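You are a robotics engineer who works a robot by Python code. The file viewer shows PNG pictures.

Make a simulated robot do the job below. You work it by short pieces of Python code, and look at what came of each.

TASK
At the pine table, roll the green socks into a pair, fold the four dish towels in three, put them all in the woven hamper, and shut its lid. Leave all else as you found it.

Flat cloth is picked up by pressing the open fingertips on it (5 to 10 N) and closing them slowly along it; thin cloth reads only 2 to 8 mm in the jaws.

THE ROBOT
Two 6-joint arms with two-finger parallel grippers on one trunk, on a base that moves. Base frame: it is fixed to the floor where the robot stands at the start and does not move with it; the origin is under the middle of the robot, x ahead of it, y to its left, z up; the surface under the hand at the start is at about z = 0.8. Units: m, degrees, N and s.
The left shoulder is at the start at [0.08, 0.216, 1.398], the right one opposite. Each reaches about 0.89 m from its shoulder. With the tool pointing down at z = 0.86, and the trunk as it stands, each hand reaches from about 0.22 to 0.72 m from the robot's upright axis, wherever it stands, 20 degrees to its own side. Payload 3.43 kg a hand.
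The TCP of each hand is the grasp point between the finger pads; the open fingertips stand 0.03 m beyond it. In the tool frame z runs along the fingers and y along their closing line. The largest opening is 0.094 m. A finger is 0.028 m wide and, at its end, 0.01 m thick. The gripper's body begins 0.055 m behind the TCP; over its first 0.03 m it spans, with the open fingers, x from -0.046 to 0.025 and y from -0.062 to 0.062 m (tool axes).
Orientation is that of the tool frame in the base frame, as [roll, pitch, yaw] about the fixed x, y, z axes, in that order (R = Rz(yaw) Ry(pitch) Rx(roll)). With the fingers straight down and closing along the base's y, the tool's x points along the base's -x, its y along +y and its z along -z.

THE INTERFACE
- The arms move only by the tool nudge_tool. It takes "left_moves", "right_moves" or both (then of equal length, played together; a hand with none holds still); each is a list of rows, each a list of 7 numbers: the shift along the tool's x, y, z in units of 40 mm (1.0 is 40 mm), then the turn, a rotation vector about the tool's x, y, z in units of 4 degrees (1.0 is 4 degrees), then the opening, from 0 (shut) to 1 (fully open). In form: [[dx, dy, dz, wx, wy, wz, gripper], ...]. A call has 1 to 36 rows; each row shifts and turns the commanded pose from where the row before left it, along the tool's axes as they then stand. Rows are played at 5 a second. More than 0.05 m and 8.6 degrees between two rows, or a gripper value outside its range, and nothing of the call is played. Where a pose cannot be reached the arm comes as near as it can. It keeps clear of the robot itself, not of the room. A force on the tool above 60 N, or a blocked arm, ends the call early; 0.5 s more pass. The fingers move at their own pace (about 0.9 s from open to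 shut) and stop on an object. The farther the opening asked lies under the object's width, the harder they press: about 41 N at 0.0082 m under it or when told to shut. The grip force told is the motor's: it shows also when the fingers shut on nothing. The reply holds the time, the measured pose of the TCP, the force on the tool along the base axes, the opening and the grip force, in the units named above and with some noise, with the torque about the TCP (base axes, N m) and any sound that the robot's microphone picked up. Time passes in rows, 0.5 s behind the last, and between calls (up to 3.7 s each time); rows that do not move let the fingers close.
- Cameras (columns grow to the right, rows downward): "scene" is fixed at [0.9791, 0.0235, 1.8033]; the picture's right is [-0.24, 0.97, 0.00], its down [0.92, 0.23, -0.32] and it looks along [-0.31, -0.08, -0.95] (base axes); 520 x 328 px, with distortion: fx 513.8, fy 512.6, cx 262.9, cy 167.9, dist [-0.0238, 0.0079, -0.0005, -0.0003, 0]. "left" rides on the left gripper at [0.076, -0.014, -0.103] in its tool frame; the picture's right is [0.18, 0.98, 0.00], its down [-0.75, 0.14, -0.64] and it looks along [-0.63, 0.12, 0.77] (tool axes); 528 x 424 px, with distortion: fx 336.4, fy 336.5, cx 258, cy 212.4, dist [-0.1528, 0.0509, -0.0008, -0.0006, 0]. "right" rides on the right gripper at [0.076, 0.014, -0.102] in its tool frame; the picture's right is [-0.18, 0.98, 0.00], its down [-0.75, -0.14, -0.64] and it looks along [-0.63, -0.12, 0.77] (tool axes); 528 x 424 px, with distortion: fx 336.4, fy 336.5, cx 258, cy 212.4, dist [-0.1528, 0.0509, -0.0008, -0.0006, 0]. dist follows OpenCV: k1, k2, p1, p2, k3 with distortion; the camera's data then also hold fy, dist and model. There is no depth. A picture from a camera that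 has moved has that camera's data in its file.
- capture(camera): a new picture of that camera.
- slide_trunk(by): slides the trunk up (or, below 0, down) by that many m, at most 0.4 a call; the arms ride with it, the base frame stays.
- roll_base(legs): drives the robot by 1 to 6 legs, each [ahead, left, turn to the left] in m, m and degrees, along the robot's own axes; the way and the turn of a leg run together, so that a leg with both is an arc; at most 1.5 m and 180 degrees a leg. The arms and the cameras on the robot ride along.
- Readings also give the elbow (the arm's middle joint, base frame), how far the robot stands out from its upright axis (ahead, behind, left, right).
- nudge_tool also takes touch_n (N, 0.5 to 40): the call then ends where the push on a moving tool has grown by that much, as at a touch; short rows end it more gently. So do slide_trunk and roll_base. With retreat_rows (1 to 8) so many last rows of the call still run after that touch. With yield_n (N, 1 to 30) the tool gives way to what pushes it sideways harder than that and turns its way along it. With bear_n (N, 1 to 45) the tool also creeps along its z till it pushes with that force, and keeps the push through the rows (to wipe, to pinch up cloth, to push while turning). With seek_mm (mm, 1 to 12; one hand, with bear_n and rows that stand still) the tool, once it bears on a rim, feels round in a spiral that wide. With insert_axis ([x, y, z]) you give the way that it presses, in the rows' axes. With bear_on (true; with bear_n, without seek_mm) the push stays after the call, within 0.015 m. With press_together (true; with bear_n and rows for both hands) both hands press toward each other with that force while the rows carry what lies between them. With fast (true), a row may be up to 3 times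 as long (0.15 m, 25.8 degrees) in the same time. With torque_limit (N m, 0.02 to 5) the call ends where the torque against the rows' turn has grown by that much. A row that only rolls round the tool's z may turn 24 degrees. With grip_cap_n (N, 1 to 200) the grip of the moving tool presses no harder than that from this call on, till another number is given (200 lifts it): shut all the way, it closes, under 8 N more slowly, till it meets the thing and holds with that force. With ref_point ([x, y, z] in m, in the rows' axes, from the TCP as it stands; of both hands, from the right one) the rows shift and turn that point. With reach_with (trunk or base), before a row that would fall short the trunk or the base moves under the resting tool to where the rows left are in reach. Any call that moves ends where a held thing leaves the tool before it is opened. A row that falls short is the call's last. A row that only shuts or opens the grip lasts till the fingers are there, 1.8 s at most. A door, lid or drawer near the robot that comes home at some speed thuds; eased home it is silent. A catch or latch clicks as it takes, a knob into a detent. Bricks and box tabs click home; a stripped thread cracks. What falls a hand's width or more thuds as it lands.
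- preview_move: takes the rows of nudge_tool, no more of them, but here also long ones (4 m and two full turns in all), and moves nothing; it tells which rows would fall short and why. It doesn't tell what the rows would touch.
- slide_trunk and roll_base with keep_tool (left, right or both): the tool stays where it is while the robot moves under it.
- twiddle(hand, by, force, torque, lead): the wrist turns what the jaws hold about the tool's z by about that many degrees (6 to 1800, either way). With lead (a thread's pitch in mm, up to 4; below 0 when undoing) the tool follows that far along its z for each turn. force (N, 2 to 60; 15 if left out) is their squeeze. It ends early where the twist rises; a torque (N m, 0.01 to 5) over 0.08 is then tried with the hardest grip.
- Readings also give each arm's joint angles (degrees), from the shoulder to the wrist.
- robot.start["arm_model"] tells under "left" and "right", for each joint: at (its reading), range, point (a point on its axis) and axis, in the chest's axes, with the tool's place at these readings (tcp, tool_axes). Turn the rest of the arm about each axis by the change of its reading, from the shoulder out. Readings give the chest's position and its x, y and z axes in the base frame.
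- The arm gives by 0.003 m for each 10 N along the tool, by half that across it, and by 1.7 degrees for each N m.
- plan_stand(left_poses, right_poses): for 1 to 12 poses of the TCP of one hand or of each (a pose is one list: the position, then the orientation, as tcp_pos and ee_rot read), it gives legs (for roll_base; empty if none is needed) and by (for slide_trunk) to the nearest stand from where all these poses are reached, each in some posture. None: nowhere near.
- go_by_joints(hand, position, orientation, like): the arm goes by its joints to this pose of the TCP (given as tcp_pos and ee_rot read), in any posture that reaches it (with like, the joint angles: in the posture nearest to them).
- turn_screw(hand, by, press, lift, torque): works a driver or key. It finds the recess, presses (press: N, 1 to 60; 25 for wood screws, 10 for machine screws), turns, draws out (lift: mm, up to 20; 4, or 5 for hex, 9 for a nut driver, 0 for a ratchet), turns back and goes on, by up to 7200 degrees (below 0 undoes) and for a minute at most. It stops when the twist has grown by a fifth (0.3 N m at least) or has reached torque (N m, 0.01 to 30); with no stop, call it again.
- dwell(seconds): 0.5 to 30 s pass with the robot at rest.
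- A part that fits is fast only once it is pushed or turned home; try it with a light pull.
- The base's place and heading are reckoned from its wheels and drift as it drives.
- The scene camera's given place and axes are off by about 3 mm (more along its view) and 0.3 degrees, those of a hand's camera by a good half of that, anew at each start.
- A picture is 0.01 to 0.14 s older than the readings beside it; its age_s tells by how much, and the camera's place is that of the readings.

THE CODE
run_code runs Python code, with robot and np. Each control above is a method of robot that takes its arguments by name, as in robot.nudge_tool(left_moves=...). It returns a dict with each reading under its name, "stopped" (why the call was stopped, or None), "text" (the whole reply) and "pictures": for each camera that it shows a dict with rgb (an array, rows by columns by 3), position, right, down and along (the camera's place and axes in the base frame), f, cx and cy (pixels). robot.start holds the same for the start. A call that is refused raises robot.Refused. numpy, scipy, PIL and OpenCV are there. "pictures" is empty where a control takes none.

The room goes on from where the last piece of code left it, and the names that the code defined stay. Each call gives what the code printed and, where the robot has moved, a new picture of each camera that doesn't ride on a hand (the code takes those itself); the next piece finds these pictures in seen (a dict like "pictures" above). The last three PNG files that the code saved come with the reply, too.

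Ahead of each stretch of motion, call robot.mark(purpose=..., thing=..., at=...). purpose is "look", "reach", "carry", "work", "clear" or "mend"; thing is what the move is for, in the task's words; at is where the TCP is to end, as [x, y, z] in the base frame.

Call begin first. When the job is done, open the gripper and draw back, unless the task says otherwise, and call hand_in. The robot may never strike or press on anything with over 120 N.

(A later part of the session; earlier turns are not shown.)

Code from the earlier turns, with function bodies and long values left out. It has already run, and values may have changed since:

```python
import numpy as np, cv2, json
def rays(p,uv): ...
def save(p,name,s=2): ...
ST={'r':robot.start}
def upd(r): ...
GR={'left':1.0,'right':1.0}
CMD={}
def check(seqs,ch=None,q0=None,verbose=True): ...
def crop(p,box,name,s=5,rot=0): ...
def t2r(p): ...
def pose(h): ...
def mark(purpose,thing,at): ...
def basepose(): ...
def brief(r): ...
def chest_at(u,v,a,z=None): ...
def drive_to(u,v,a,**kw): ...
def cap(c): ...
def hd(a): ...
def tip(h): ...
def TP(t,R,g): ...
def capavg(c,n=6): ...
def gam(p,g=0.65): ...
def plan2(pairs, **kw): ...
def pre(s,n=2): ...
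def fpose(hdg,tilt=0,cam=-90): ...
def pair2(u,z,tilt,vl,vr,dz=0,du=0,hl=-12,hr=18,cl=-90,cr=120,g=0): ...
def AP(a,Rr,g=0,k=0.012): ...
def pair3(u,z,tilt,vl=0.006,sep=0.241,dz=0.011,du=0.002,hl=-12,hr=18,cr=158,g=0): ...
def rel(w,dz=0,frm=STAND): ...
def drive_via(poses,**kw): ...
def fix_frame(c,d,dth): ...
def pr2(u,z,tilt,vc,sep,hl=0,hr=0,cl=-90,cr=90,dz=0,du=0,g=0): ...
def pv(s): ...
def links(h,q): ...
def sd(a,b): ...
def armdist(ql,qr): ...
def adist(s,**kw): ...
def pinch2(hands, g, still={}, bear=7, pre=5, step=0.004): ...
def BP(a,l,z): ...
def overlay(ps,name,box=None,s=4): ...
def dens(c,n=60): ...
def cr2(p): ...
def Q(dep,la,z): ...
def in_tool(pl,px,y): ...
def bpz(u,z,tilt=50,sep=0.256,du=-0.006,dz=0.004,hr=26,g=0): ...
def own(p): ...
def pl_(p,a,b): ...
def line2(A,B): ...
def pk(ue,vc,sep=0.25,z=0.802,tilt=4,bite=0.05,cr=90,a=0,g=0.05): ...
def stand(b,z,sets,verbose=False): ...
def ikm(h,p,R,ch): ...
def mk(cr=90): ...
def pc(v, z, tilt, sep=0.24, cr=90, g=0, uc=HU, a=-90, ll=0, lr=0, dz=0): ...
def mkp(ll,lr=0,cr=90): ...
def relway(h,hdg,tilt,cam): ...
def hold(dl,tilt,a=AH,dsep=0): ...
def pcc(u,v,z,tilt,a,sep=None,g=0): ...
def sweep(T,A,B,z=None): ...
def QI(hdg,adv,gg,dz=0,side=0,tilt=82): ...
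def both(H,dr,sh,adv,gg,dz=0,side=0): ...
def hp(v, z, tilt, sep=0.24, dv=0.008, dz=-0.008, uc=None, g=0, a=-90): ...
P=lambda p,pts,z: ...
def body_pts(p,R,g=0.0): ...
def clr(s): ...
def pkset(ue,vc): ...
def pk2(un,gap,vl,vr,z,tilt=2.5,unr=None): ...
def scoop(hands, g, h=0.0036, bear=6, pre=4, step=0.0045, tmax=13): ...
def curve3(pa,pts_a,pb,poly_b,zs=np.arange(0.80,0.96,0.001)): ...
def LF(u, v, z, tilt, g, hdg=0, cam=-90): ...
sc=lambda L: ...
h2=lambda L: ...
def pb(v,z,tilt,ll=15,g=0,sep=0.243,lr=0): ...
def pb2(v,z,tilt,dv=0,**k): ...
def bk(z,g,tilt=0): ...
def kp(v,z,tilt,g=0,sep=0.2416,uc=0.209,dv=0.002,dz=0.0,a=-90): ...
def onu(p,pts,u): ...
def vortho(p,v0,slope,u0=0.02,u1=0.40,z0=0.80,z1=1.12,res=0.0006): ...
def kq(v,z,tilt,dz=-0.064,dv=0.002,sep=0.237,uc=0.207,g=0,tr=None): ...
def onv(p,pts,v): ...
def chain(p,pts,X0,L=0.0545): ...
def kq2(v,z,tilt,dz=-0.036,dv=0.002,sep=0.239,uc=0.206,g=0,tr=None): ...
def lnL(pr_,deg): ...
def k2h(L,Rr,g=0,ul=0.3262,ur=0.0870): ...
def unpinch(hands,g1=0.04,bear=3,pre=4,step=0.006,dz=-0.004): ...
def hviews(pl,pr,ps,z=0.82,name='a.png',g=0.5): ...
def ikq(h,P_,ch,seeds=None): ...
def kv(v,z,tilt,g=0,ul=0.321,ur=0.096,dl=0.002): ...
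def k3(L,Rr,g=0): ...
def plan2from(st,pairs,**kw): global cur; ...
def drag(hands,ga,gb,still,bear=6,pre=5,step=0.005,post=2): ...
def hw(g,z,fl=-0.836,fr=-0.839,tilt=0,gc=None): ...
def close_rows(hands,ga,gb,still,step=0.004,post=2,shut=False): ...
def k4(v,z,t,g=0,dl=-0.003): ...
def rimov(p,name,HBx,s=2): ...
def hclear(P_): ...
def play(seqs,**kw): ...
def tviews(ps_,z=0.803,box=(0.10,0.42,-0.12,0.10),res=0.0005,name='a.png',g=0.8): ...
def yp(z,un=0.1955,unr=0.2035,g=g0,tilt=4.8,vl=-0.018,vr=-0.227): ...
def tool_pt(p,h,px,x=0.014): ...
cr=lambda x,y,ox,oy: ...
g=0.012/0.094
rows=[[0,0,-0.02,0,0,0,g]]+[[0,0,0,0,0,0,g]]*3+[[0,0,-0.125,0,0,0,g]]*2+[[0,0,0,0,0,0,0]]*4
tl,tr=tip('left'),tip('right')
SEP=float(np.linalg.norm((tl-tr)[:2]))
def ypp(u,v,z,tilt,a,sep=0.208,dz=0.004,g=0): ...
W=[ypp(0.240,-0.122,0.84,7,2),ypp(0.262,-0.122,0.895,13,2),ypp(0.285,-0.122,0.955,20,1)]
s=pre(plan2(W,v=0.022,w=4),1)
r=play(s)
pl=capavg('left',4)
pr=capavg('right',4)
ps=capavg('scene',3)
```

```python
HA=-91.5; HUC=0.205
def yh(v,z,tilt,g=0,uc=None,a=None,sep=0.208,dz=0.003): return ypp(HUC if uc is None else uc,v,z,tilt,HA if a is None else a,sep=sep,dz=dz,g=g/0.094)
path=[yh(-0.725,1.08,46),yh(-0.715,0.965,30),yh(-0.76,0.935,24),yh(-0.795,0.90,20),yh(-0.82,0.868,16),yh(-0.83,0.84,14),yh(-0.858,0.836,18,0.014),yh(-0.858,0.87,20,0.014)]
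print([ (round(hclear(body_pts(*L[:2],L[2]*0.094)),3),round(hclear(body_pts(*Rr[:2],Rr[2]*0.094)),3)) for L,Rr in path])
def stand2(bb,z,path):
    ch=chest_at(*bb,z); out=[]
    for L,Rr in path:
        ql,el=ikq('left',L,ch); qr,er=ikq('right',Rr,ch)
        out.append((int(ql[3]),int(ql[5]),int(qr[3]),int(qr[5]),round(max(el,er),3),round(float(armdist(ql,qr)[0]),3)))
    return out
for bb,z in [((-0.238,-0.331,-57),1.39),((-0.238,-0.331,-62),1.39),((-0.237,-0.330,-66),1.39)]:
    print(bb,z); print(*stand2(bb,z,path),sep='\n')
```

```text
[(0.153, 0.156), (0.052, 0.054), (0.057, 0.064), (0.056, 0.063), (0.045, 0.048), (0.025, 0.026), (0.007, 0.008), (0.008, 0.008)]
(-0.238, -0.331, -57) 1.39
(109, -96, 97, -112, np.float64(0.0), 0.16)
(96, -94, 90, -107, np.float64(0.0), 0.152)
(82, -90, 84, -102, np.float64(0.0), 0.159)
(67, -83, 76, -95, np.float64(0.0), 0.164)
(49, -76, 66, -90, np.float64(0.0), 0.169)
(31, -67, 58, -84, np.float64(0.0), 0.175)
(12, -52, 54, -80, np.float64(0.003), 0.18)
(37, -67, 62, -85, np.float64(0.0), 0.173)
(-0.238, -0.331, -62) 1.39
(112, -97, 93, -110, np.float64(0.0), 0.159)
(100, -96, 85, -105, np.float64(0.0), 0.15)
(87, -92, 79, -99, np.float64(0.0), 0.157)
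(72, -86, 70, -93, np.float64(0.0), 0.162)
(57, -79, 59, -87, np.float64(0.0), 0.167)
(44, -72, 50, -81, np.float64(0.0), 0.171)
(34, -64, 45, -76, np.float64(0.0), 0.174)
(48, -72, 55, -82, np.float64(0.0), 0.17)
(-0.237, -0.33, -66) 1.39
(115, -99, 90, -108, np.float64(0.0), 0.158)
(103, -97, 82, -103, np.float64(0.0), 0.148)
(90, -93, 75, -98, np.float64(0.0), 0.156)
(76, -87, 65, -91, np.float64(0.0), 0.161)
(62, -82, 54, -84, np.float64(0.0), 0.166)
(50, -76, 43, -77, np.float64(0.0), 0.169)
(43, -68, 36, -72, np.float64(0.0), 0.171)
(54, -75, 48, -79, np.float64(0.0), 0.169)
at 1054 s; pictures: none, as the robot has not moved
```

```python
W=[ypp(0.285,-0.105,1.02,32,-8),ypp(0.277,-0.075,1.085,44,-19)]
s=plan2(W,v=0.028,w=5); check(s); print(min(adist(s)))
mark('carry','yellow dish towel',[0.31,-0.72,1.10])
r=play(s)
r=drive_to(-0.252,-0.327,-61)
bb=basepose(); fix_frame(np.array([bb[0],bb[1],0]),np.array([0.014,-0.004,0]),-1.1); brief(r)
pl=capavg('left',4); pr=capavg('right',4); ps=capavg('scene',3)
save(gam(pl,0.7),'l.png',2); save(gam(pr,0.7),'r.png',2); overlay(ps,'s.png',s=2)
```

```text
left 8 rows; worst err 0.0000 at 2 qmin [  -2.   13.    0.  107.   -0. -100. -112.] qmax [ 13.  15.   0. 121.  22. -96. -89.] end [  13.   15.    0.  121.   22.  -96. -112.]
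right 8 rows; worst err 0.0000 at 2 qmin [ -47.   20.    0.   97.  -41. -106.  -65.] qmax [-27.  23.   0. 109. -10. -99. -45.] end [ -47.   23.    0.  109.  -41. -106.  -45.]
0.191
t 1055.7 stopped: None
  left [0.2908 0.0297 1.1062] z [ 0.66 -0.23 -0.71] y [ 0.68 -0.23  0.7 ] F [-0.  -3.2 -3. ] gap 0.0029 gf 40.9 q [12, 15, 0, 121, 22, -96, -112]
  right [ 0.2228 -0.1666  1.1108] z [ 0.66 -0.22 -0.72] y [-0.68  0.23 -0.69] F [-0.4 -1.9 -2.5] gap 0.0029 gf 41.2 q [-46, 23, 0, 109, -41, -106, -46]
  base [-0.292 -0.222  0.5  ] chest z 1.391
  | stops so far: 1
t 1059.2 stopped: None
  left [ 0.2573 -0.7084  1.1065] z [ 0.13 -0.69 -0.71] y [ 0.13 -0.7   0.7 ] F [-1.7 -3.9 -0.8] gap 0.0029 gf 41.3 q [13, 15, 0, 121, 22, -96, -112]
  right [ 0.0523 -0.7461  1.1106] z [ 0.13 -0.68 -0.72] y [-0.13  0.71 -0.69] F [-0.6 -1.5 -1.7] gap 0.0029 gf 40.6 q [-47, 23, 0, 109, -41, -106, -45]
  base [ -0.25   -0.328 -59.8  ] chest z 1.391
  | stops so far: 1
t 1059.2 stopped: None
  left [ 0.2639 -0.722   1.1065] z [ 0.12 -0.69 -0.71] y [ 0.12 -0.7   0.7 ] F [-1.8 -3.9 -0.8] gap 0.0029 gf 41.3 q [13, 15, 0, 121, 22, -96, -112]
  right [ 0.0582 -0.7558  1.1106] z [ 0.11 -0.68 -0.72] y [-0.12  0.71 -0.69] F [-0.6 -1.5 -1.7] gap 0.0029 gf 40.6 q [-47, 23, 0, 109, -41, -106, -45]
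  base [ -0.236  -0.332 -60.9  ] chest z 1.391
  | stops so far: 1
at 1064 s; pictures: scene, l.png, r.png, s.png
```

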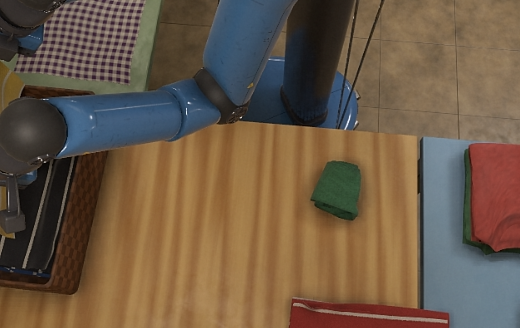

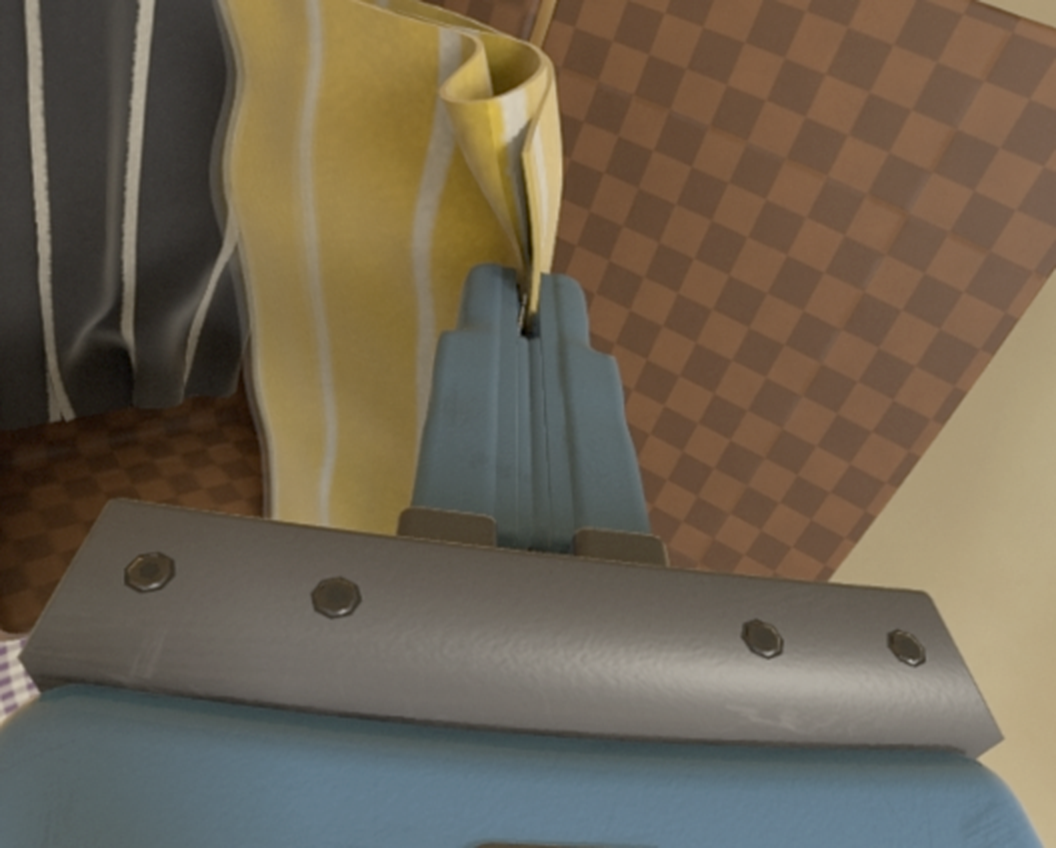

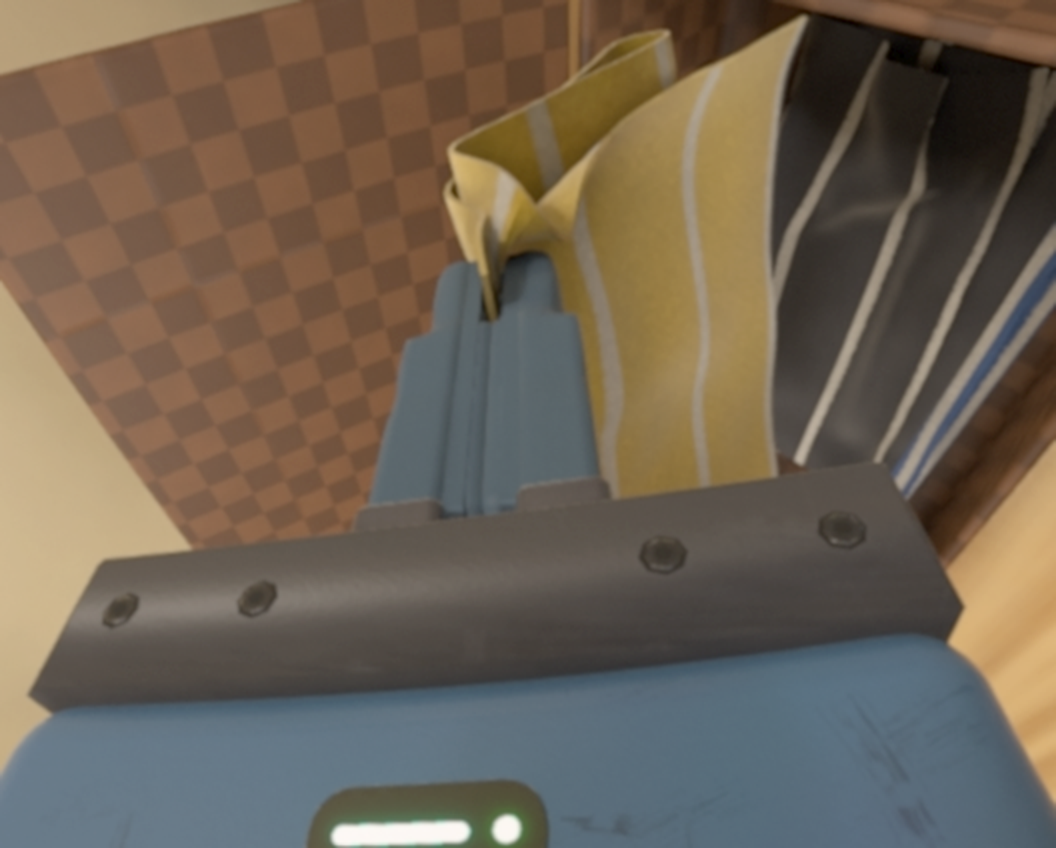

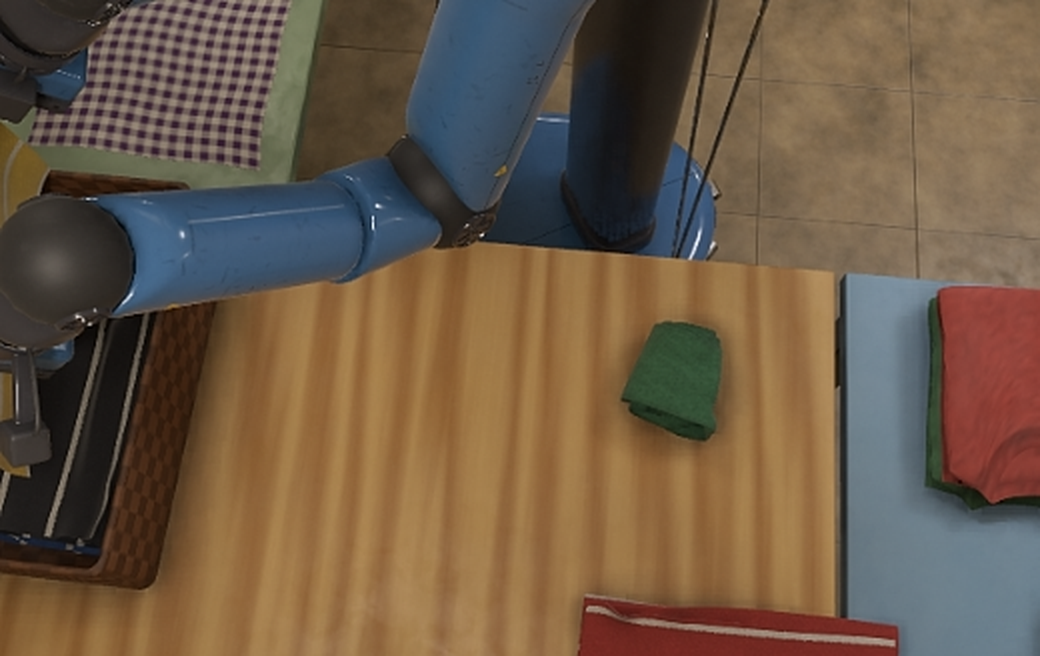

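```python
hviews(pl,pr,ps,z=0.82)
```

```text
at 1064 s; pictures: t.png, a.png
```

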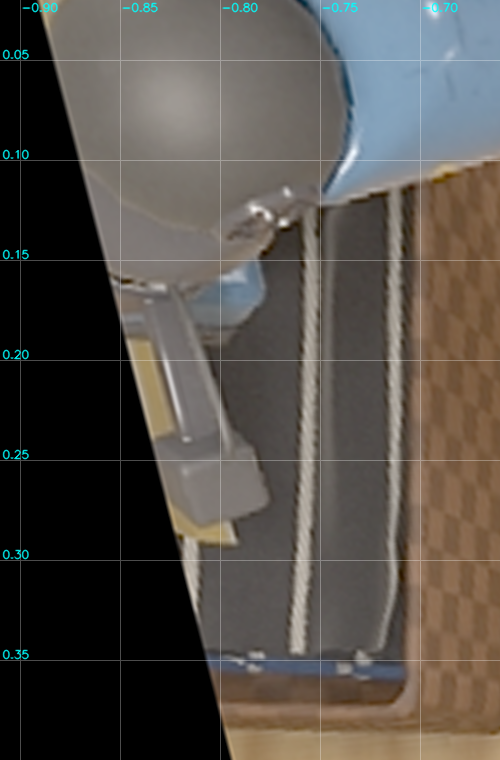

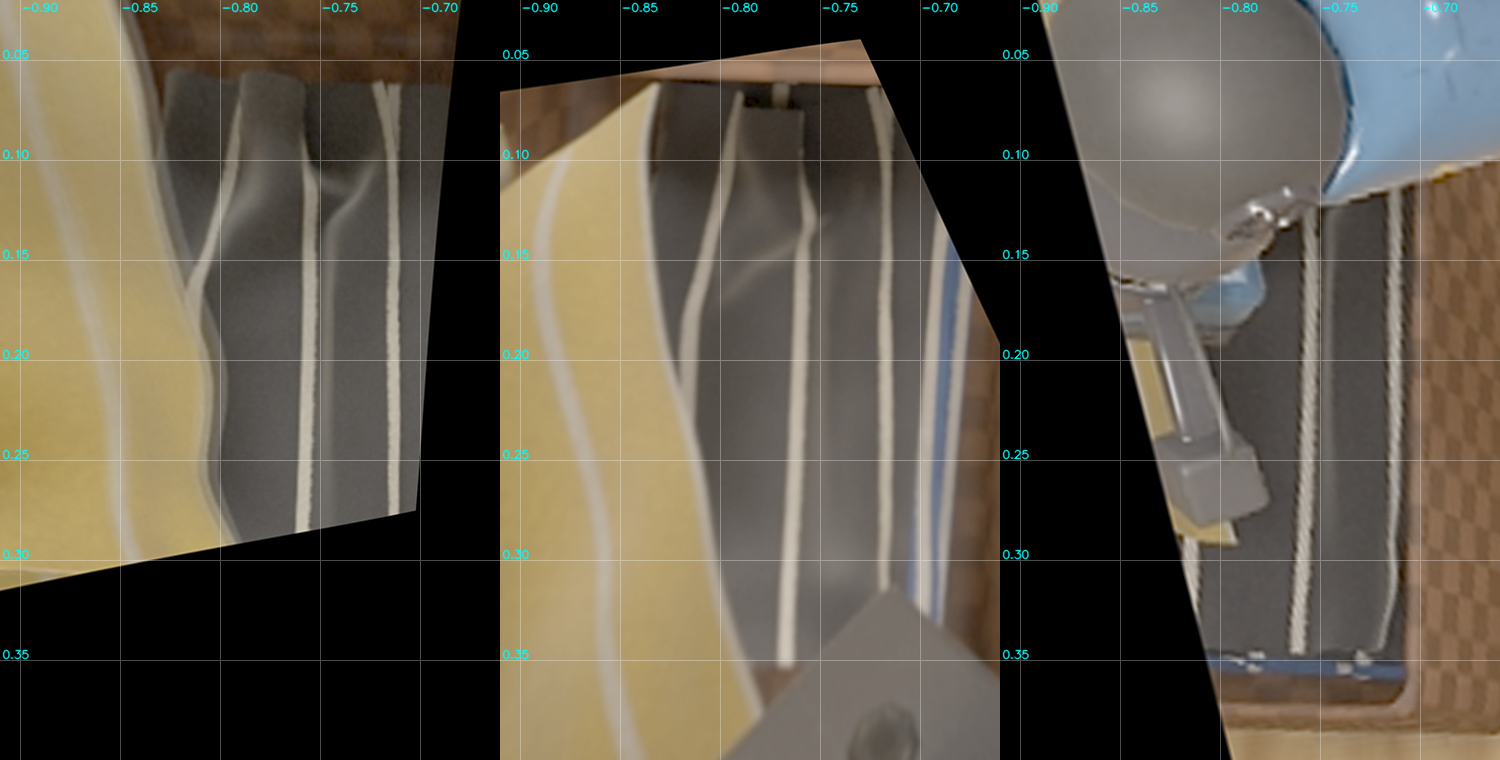

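```python
HUC=0.193
W=[yh(-0.732,1.068,43,a=-89),yh(-0.712,1.0,35),yh(-0.708,0.972,31)]
s=plan2(W,v=0.024,w=4); check(s); print(clr(s),min(adist(s)))
mark('carry','yellow dish towel',[0.297,-0.83,0.865])
r=play(s)
pl=capavg('left',4); pr=capavg('right',4); ps=capavg('scene',3)
save(gam(pl,0.7),'l.png',2); save(gam(pr,0.7),'r.png',2); crop(gam(ps),(0,60,130,310),'s.png',4)
```

```text
left 8 rows; worst err 0.0000 at 2 qmin [  14.   15.    0.  104.   23.  -98. -131.] qmax [  19.   17.    0.  120.   29.  -96. -113.] end [  18.   15.    0.  104.   23.  -97. -131.]
right 8 rows; worst err 0.0000 at 2 qmin [ -53.   24.    0.   91.  -45. -110.  -44.] qmax [ -48.   27.    0.  108.  -32. -107.  -20.] end [ -52.   24.    0.   91.  -32. -107.  -20.]
{'left': 0.052, 'right': 0.054} 0.152
t 1066.7 stopped: None
  left [ 0.2972 -0.6961  0.9985] z [-0.01 -0.51 -0.86] y [-0.02 -0.86  0.51] F [-1.8 -1.4 -0.9] gap 0.0029 gf 40.9 q [18, 15, 0, 104, 22, -97, -131]
  right [ 0.089  -0.6901  1.0009] z [-0.01 -0.51 -0.86] y [ 0.02  0.86 -0.52] F [-1.8 -0.6 -0.1] gap 0.0029 gf 40.9 q [-52, 24, 0, 91, -32, -108, -20]
  base [ -0.236  -0.332 -60.9  ] chest z 1.391
  | stops so far: 1
at 1068 s; pictures: scene, l.png, r.png, s.png
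```

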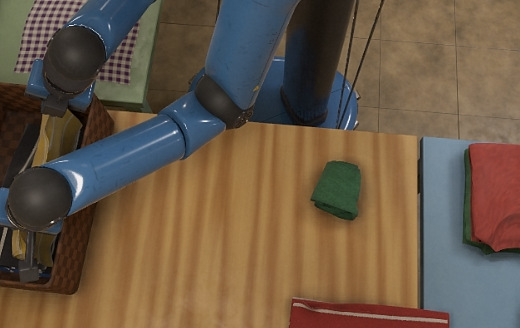

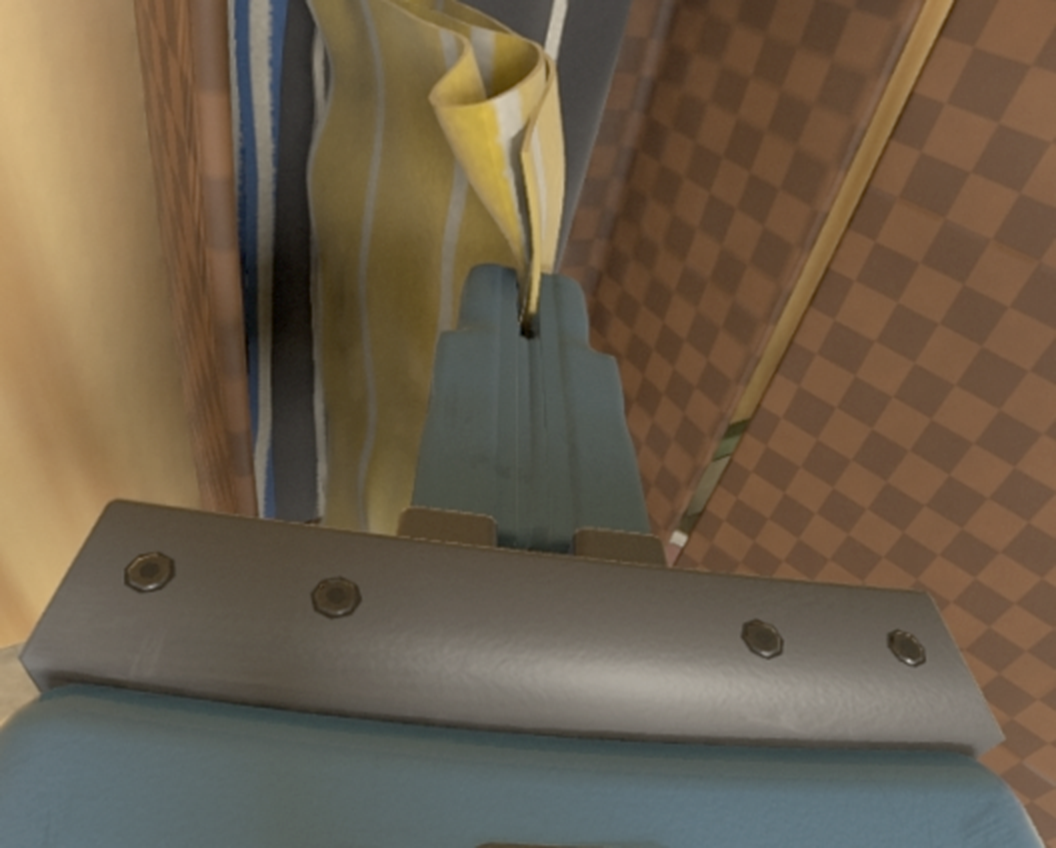

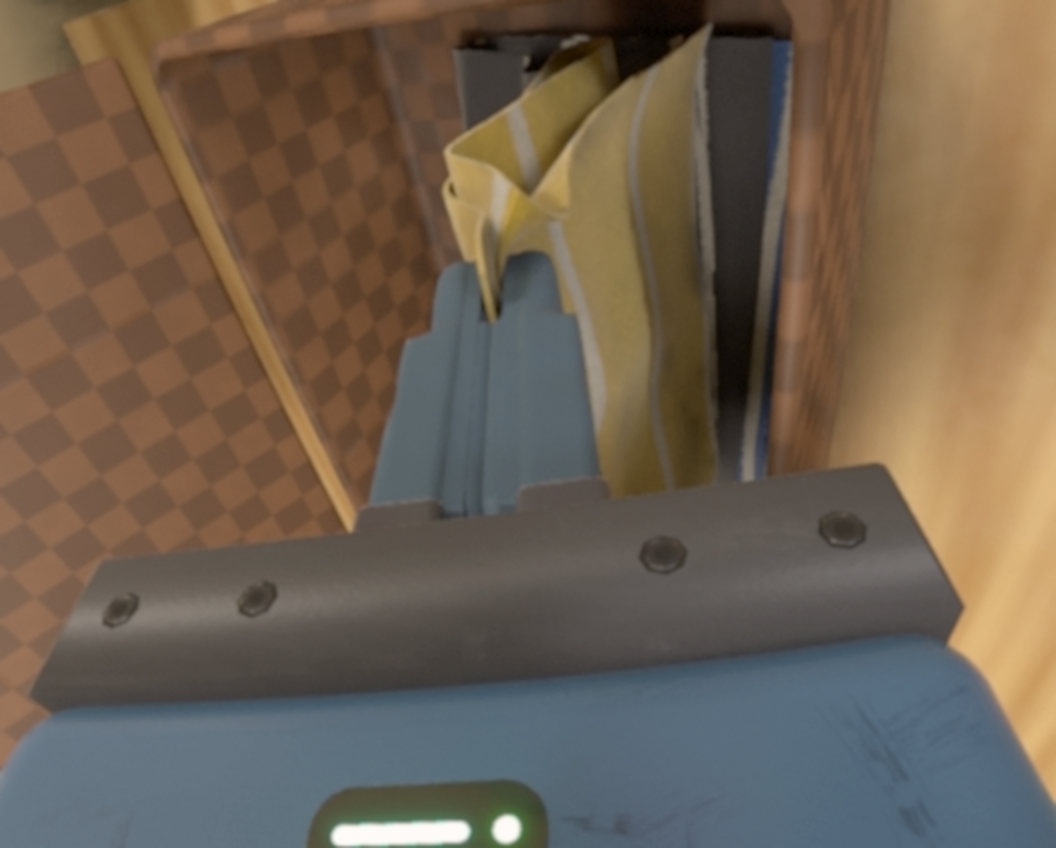

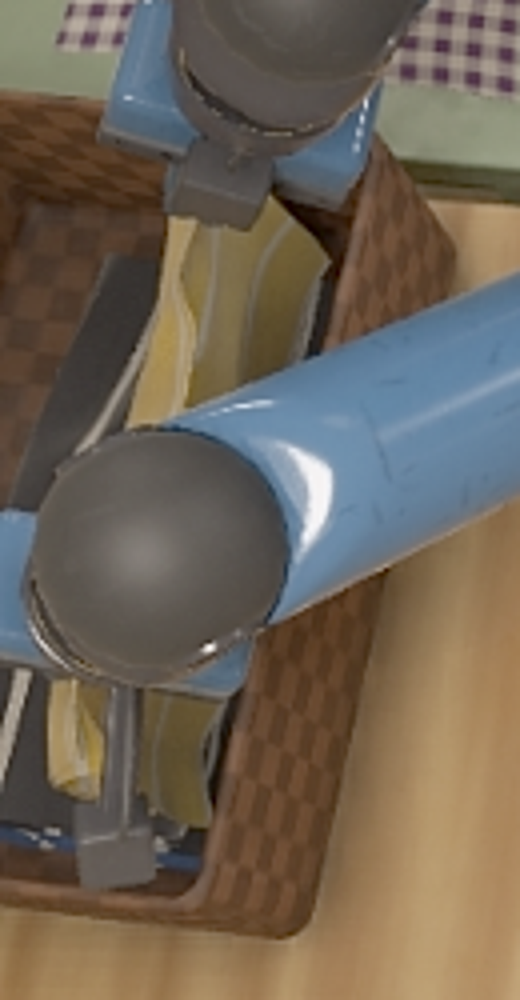

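```python
W=[yh(-0.713,0.956,30),yh(-0.755,0.938,26),yh(-0.793,0.904,22),yh(-0.812,0.876,19)]
s=plan2(W,v=0.014,w=4,rnd=0.8); check(s); print(clr(s),min(adist(s)))
r=play(s)
pl=capavg('left',4); pr=capavg('right',4); ps=capavg('scene',3)
save(gam(pl,0.7),'l.png',2); save(gam(pr,0.7),'r.png',2); crop(gam(ps),(0,60,130,310),'s.png',4)
```

```text
left 12 rows; worst err 0.0000 at 10 qmin [   6.   15.    0.   66.   11.  -96. -131.] qmax [  17.   31.    0.  103.   22.  -81. -127.] end [   6.   31.    0.   66.   11.  -81. -127.]
right 12 rows; worst err 0.0000 at 10 qmin [ -51.   24.    0.   69.  -32. -106.  -25.] qmax [-36.  29.   0.  90. -17. -90. -19.] end [-36.  29.   0.  69. -17. -90. -25.]
{'left': 0.049, 'right': 0.045} 0.151
t 1071.3 stopped: None
  left [ 0.2971 -0.8052  0.9032] z [-0.01 -0.33 -0.94] y [-0.03 -0.94  0.33] F [-0.5 -1.6  1.1] gap 0.0026 gf 40.7 q [6, 31, 0, 66, 12, -81, -127]
  right [ 0.0891 -0.7994  0.9067] z [-0.01 -0.33 -0.94] y [ 0.03  0.94 -0.33] F [-1.5  0.8 -0.7] gap 0.0029 gf 40.9 q [-36, 29, 0, 69, -18, -90, -25]
  base [ -0.236  -0.332 -60.9  ] chest z 1.391
  | stops so far: 1
at 1071 s; pictures: scene, l.png, r.png, s.png
```

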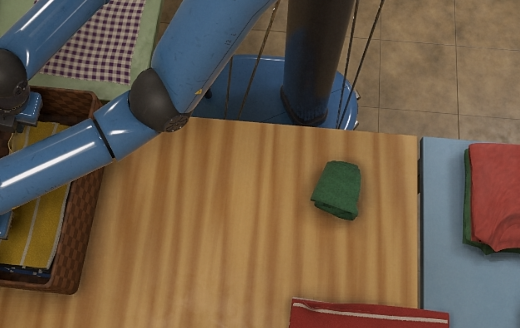

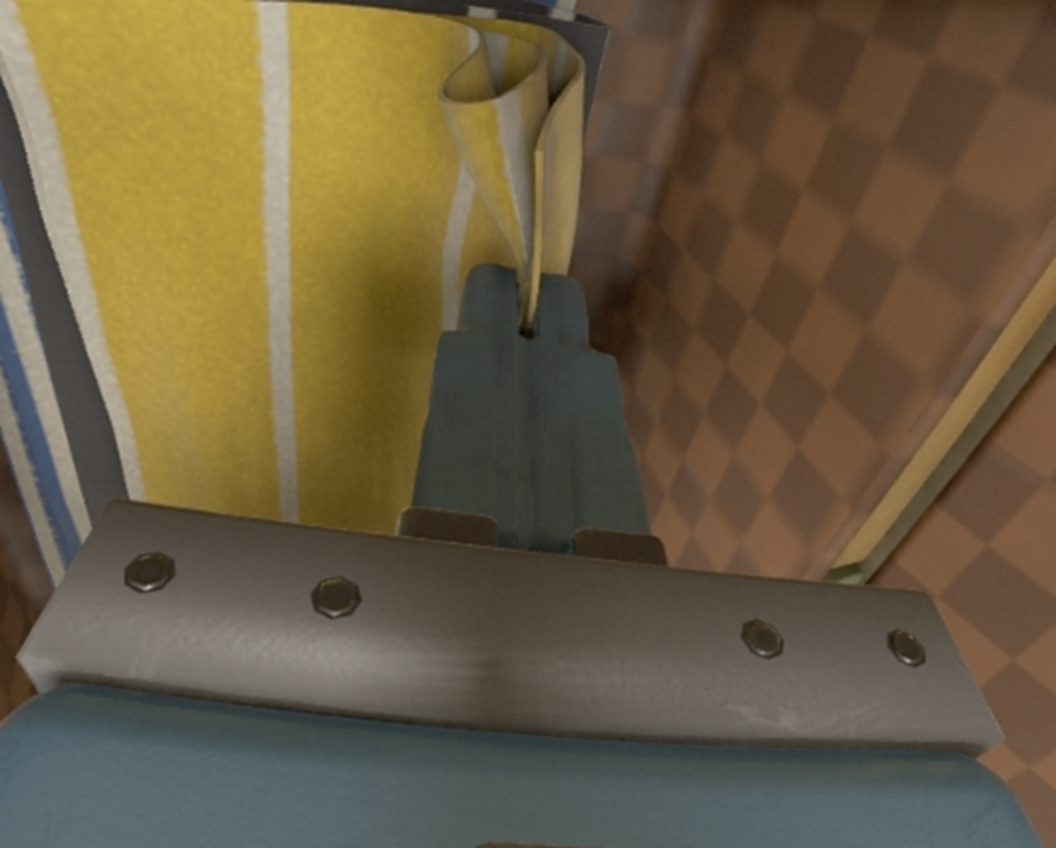

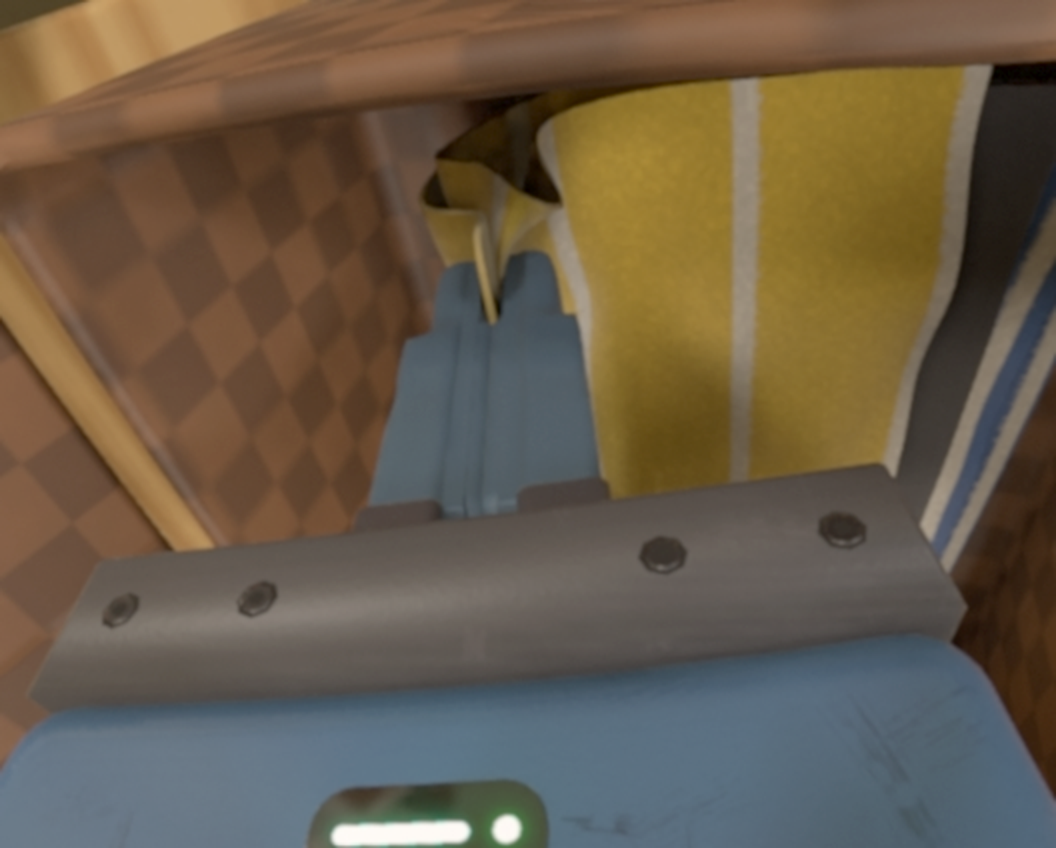

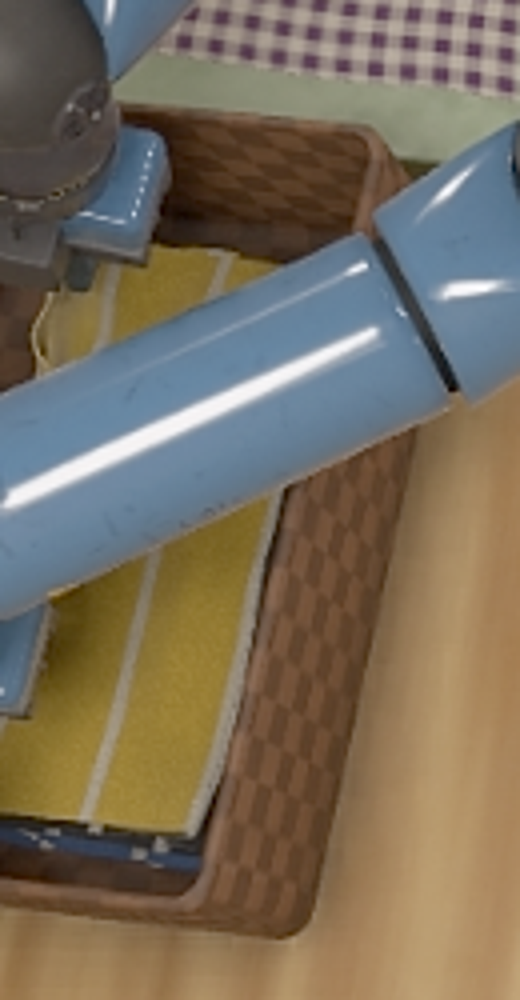

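```python
pl,pr,ps=cap('left'),cap('right'),cap('scene')
save(gam(pl,0.6),'l.png');save(gam(pr,0.6),'r.png');save(ps,'s.png')
brief(ST['r'])
```

```text
t 1071.3 stopped: None
  left [ 0.2971 -0.8052  0.9032] z [-0.01 -0.33 -0.94] y [-0.03 -0.94  0.33] F [-0.5 -1.6  1.1] gap 0.0026 gf 40.7 q [6, 31, 0, 66, 12, -81, -127]
  right [ 0.0891 -0.7994  0.9067] z [-0.01 -0.33 -0.94] y [ 0.03  0.94 -0.33] F [-1.5  0.8 -0.7] gap 0.0029 gf 40.9 q [-36, 29, 0, 69, -18, -90, -25]
  base [ -0.236  -0.332 -60.9  ] chest z 1.391
  | stops so far: 1
at 1071 s; pictures: l.png, r.png, s.png
```

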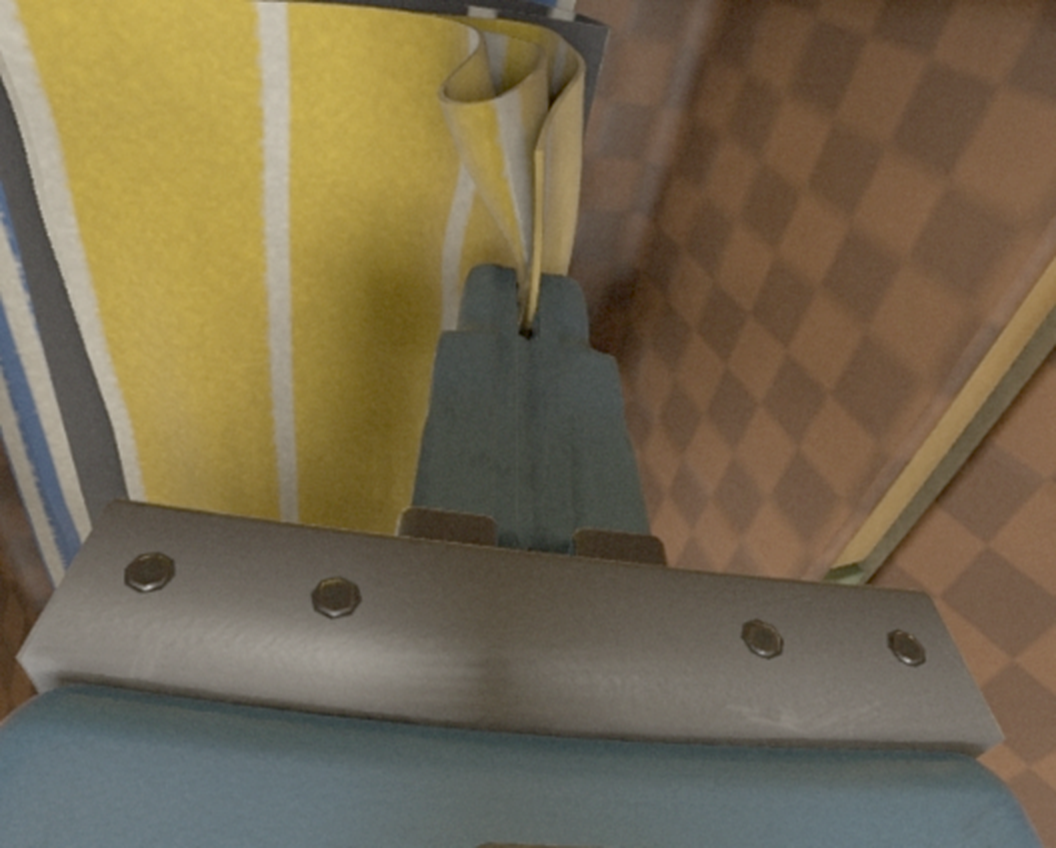

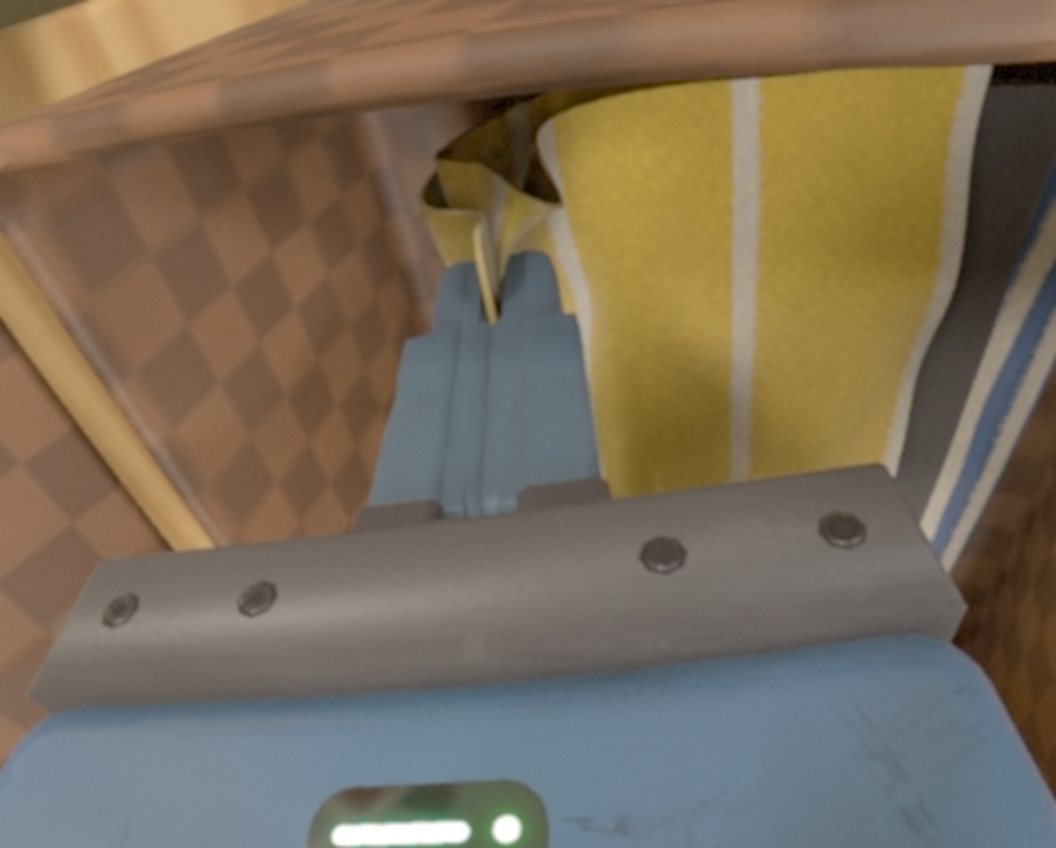

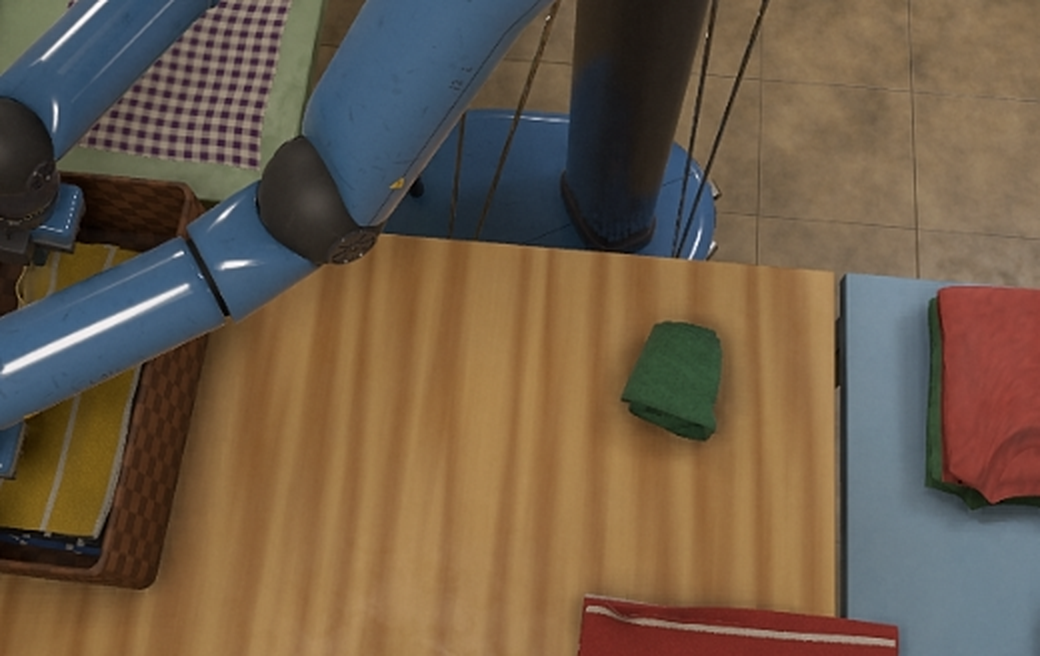

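```python
s=plan2([yh(-0.828,0.852,16)],v=0.012,w=3)
print(clr(s)); check(s)
mark('carry','yellow dish towel',s['left'][-1][0])
r=play(s); brief(r)
pl,pr,ps=cap('left'),cap('right'),cap('scene')
save(gam(pl,0.6),'l.png');save(gam(pr,0.6),'r.png')
```

```text
{'left': 0.033, 'right': 0.038}
left 4 rows; worst err 0.0000 at 1 qmin [   5.   31.    0.   53.    9.  -80. -127.] qmax [   6.   36.    0.   64.   11.  -76. -126.] end [   5.   36.    0.   53.    9.  -76. -126.]
right 4 rows; worst err 0.0000 at 2 qmin [-36.  30.   0.  61. -17. -89. -26.] qmax [-33.  32.   0.  68. -14. -86. -25.] end [-33.  32.   0.  61. -14. -86. -26.]
t 1072.8 stopped: None
  left [ 0.2971 -0.8219  0.8817] z [-0.   -0.28 -0.96] y [-0.03 -0.96  0.28] F [-1.3 -1.1  0.5] gap 0.0026 gf 41.4 q [5, 36, 0, 54, 9, -76, -126]
  right [ 0.0897 -0.8167  0.8848] z [-0.01 -0.27 -0.96] y [ 0.03  0.96 -0.27] F [-1.2  0.8 -0.5] gap 0.0029 gf 41.0 q [-33, 32, 0, 61, -14, -86, -26]
  base [ -0.236  -0.332 -60.9  ] chest z 1.391
  | stops so far: 1
t 1072.8 stopped: None
  left [ 0.2971 -0.8219  0.8817] z [-0.   -0.28 -0.96] y [-0.03 -0.96  0.28] F [-1.3 -1.1  0.5] gap 0.0026 gf 41.4 q [5, 36, 0, 54, 9, -76, -126]
  right [ 0.0897 -0.8167  0.8848] z [-0.01 -0.27 -0.96] y [ 0.03  0.96 -0.27] F [-1.2  0.8 -0.5] gap 0.0029 gf 41.0 q [-33, 32, 0, 61, -14, -86, -26]
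  base [ -0.236  -0.332 -60.9  ] chest z 1.391
  | stops so far: 1
at 1073 s; pictures: scene, l.png, r.png
```

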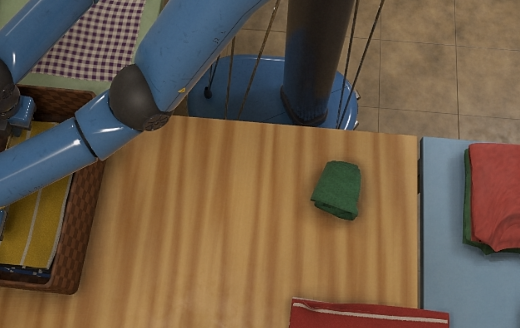

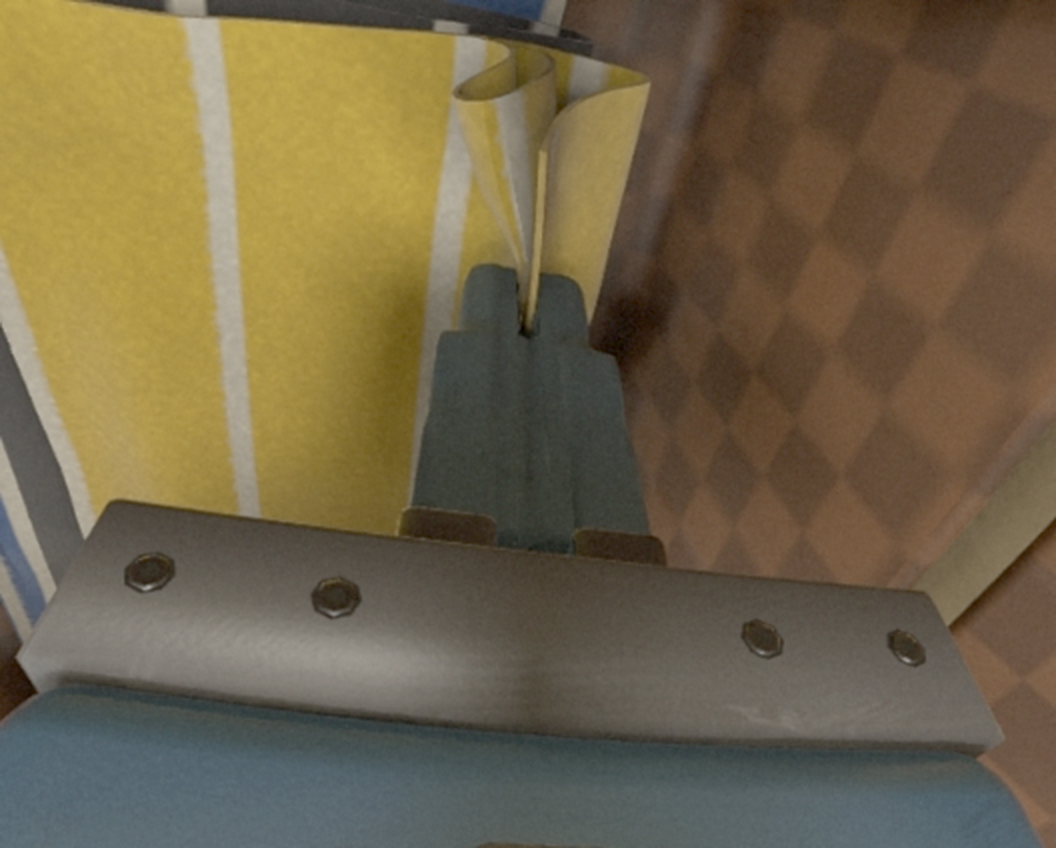

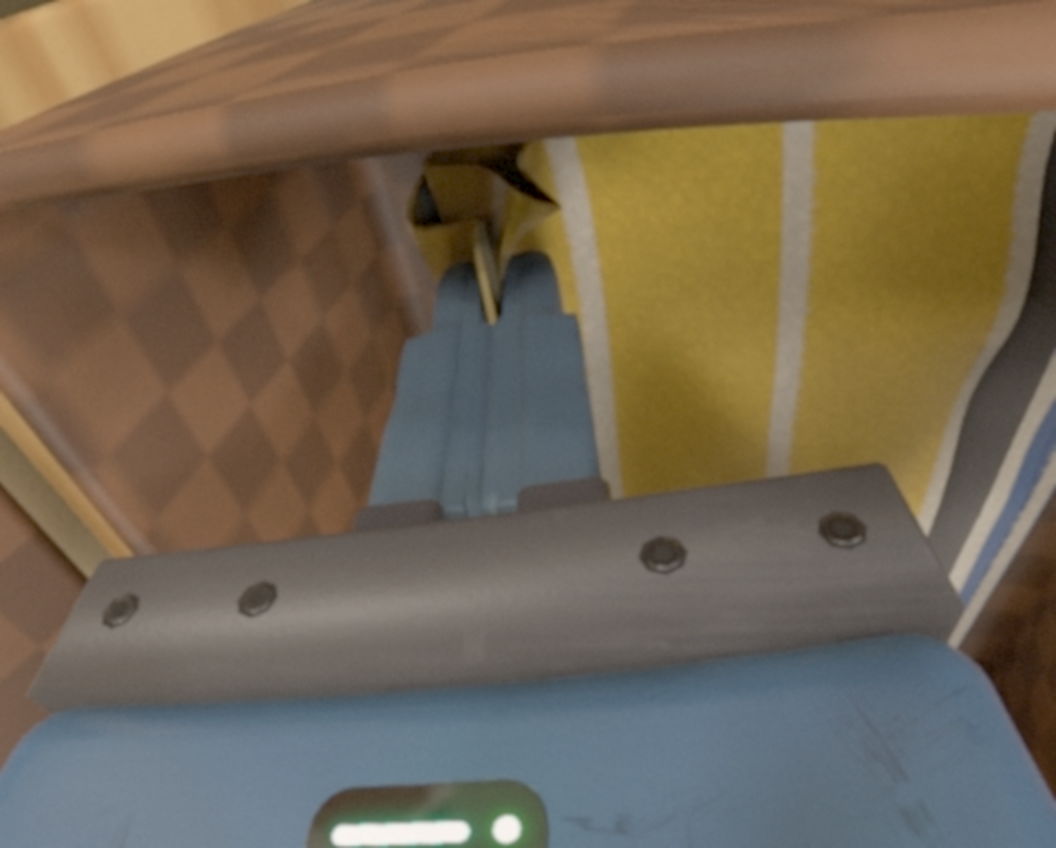

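```python
crop(gam(pl,0.6),(190,0,350,180),'a.png',6)
crop(gam(pr,0.5),(170,50,330,200),'b.png',6)
print(P(pl,[(0,275),(45,400),(90,505)],0.823))
print(P(pr,[(1050,200),(1025,320),(960,420),(935,530)],0.823))
print(P(pl,[(0,3),(200,15),(450,33),(645,75)],0.823))
hviews(pl,pr,ps,0.823,'c.png')
```

```text
[array([ 0.292, -0.716,  0.823]), array([ 0.255, -0.716,  0.823]), array([ 0.215, -0.718,  0.823])]
[array([ 0.084, -0.709,  0.823]), array([ 0.115, -0.707,  0.823]), array([ 0.148, -0.717,  0.823]), array([ 0.194, -0.715,  0.823])]
[array([ 0.348, -0.731,  0.823]), array([ 0.348, -0.766,  0.823]), array([ 0.348, -0.816,  0.823]), array([ 0.344, -0.864,  0.823])]
at 1073 s; pictures: b.png, t.png, c.png
```

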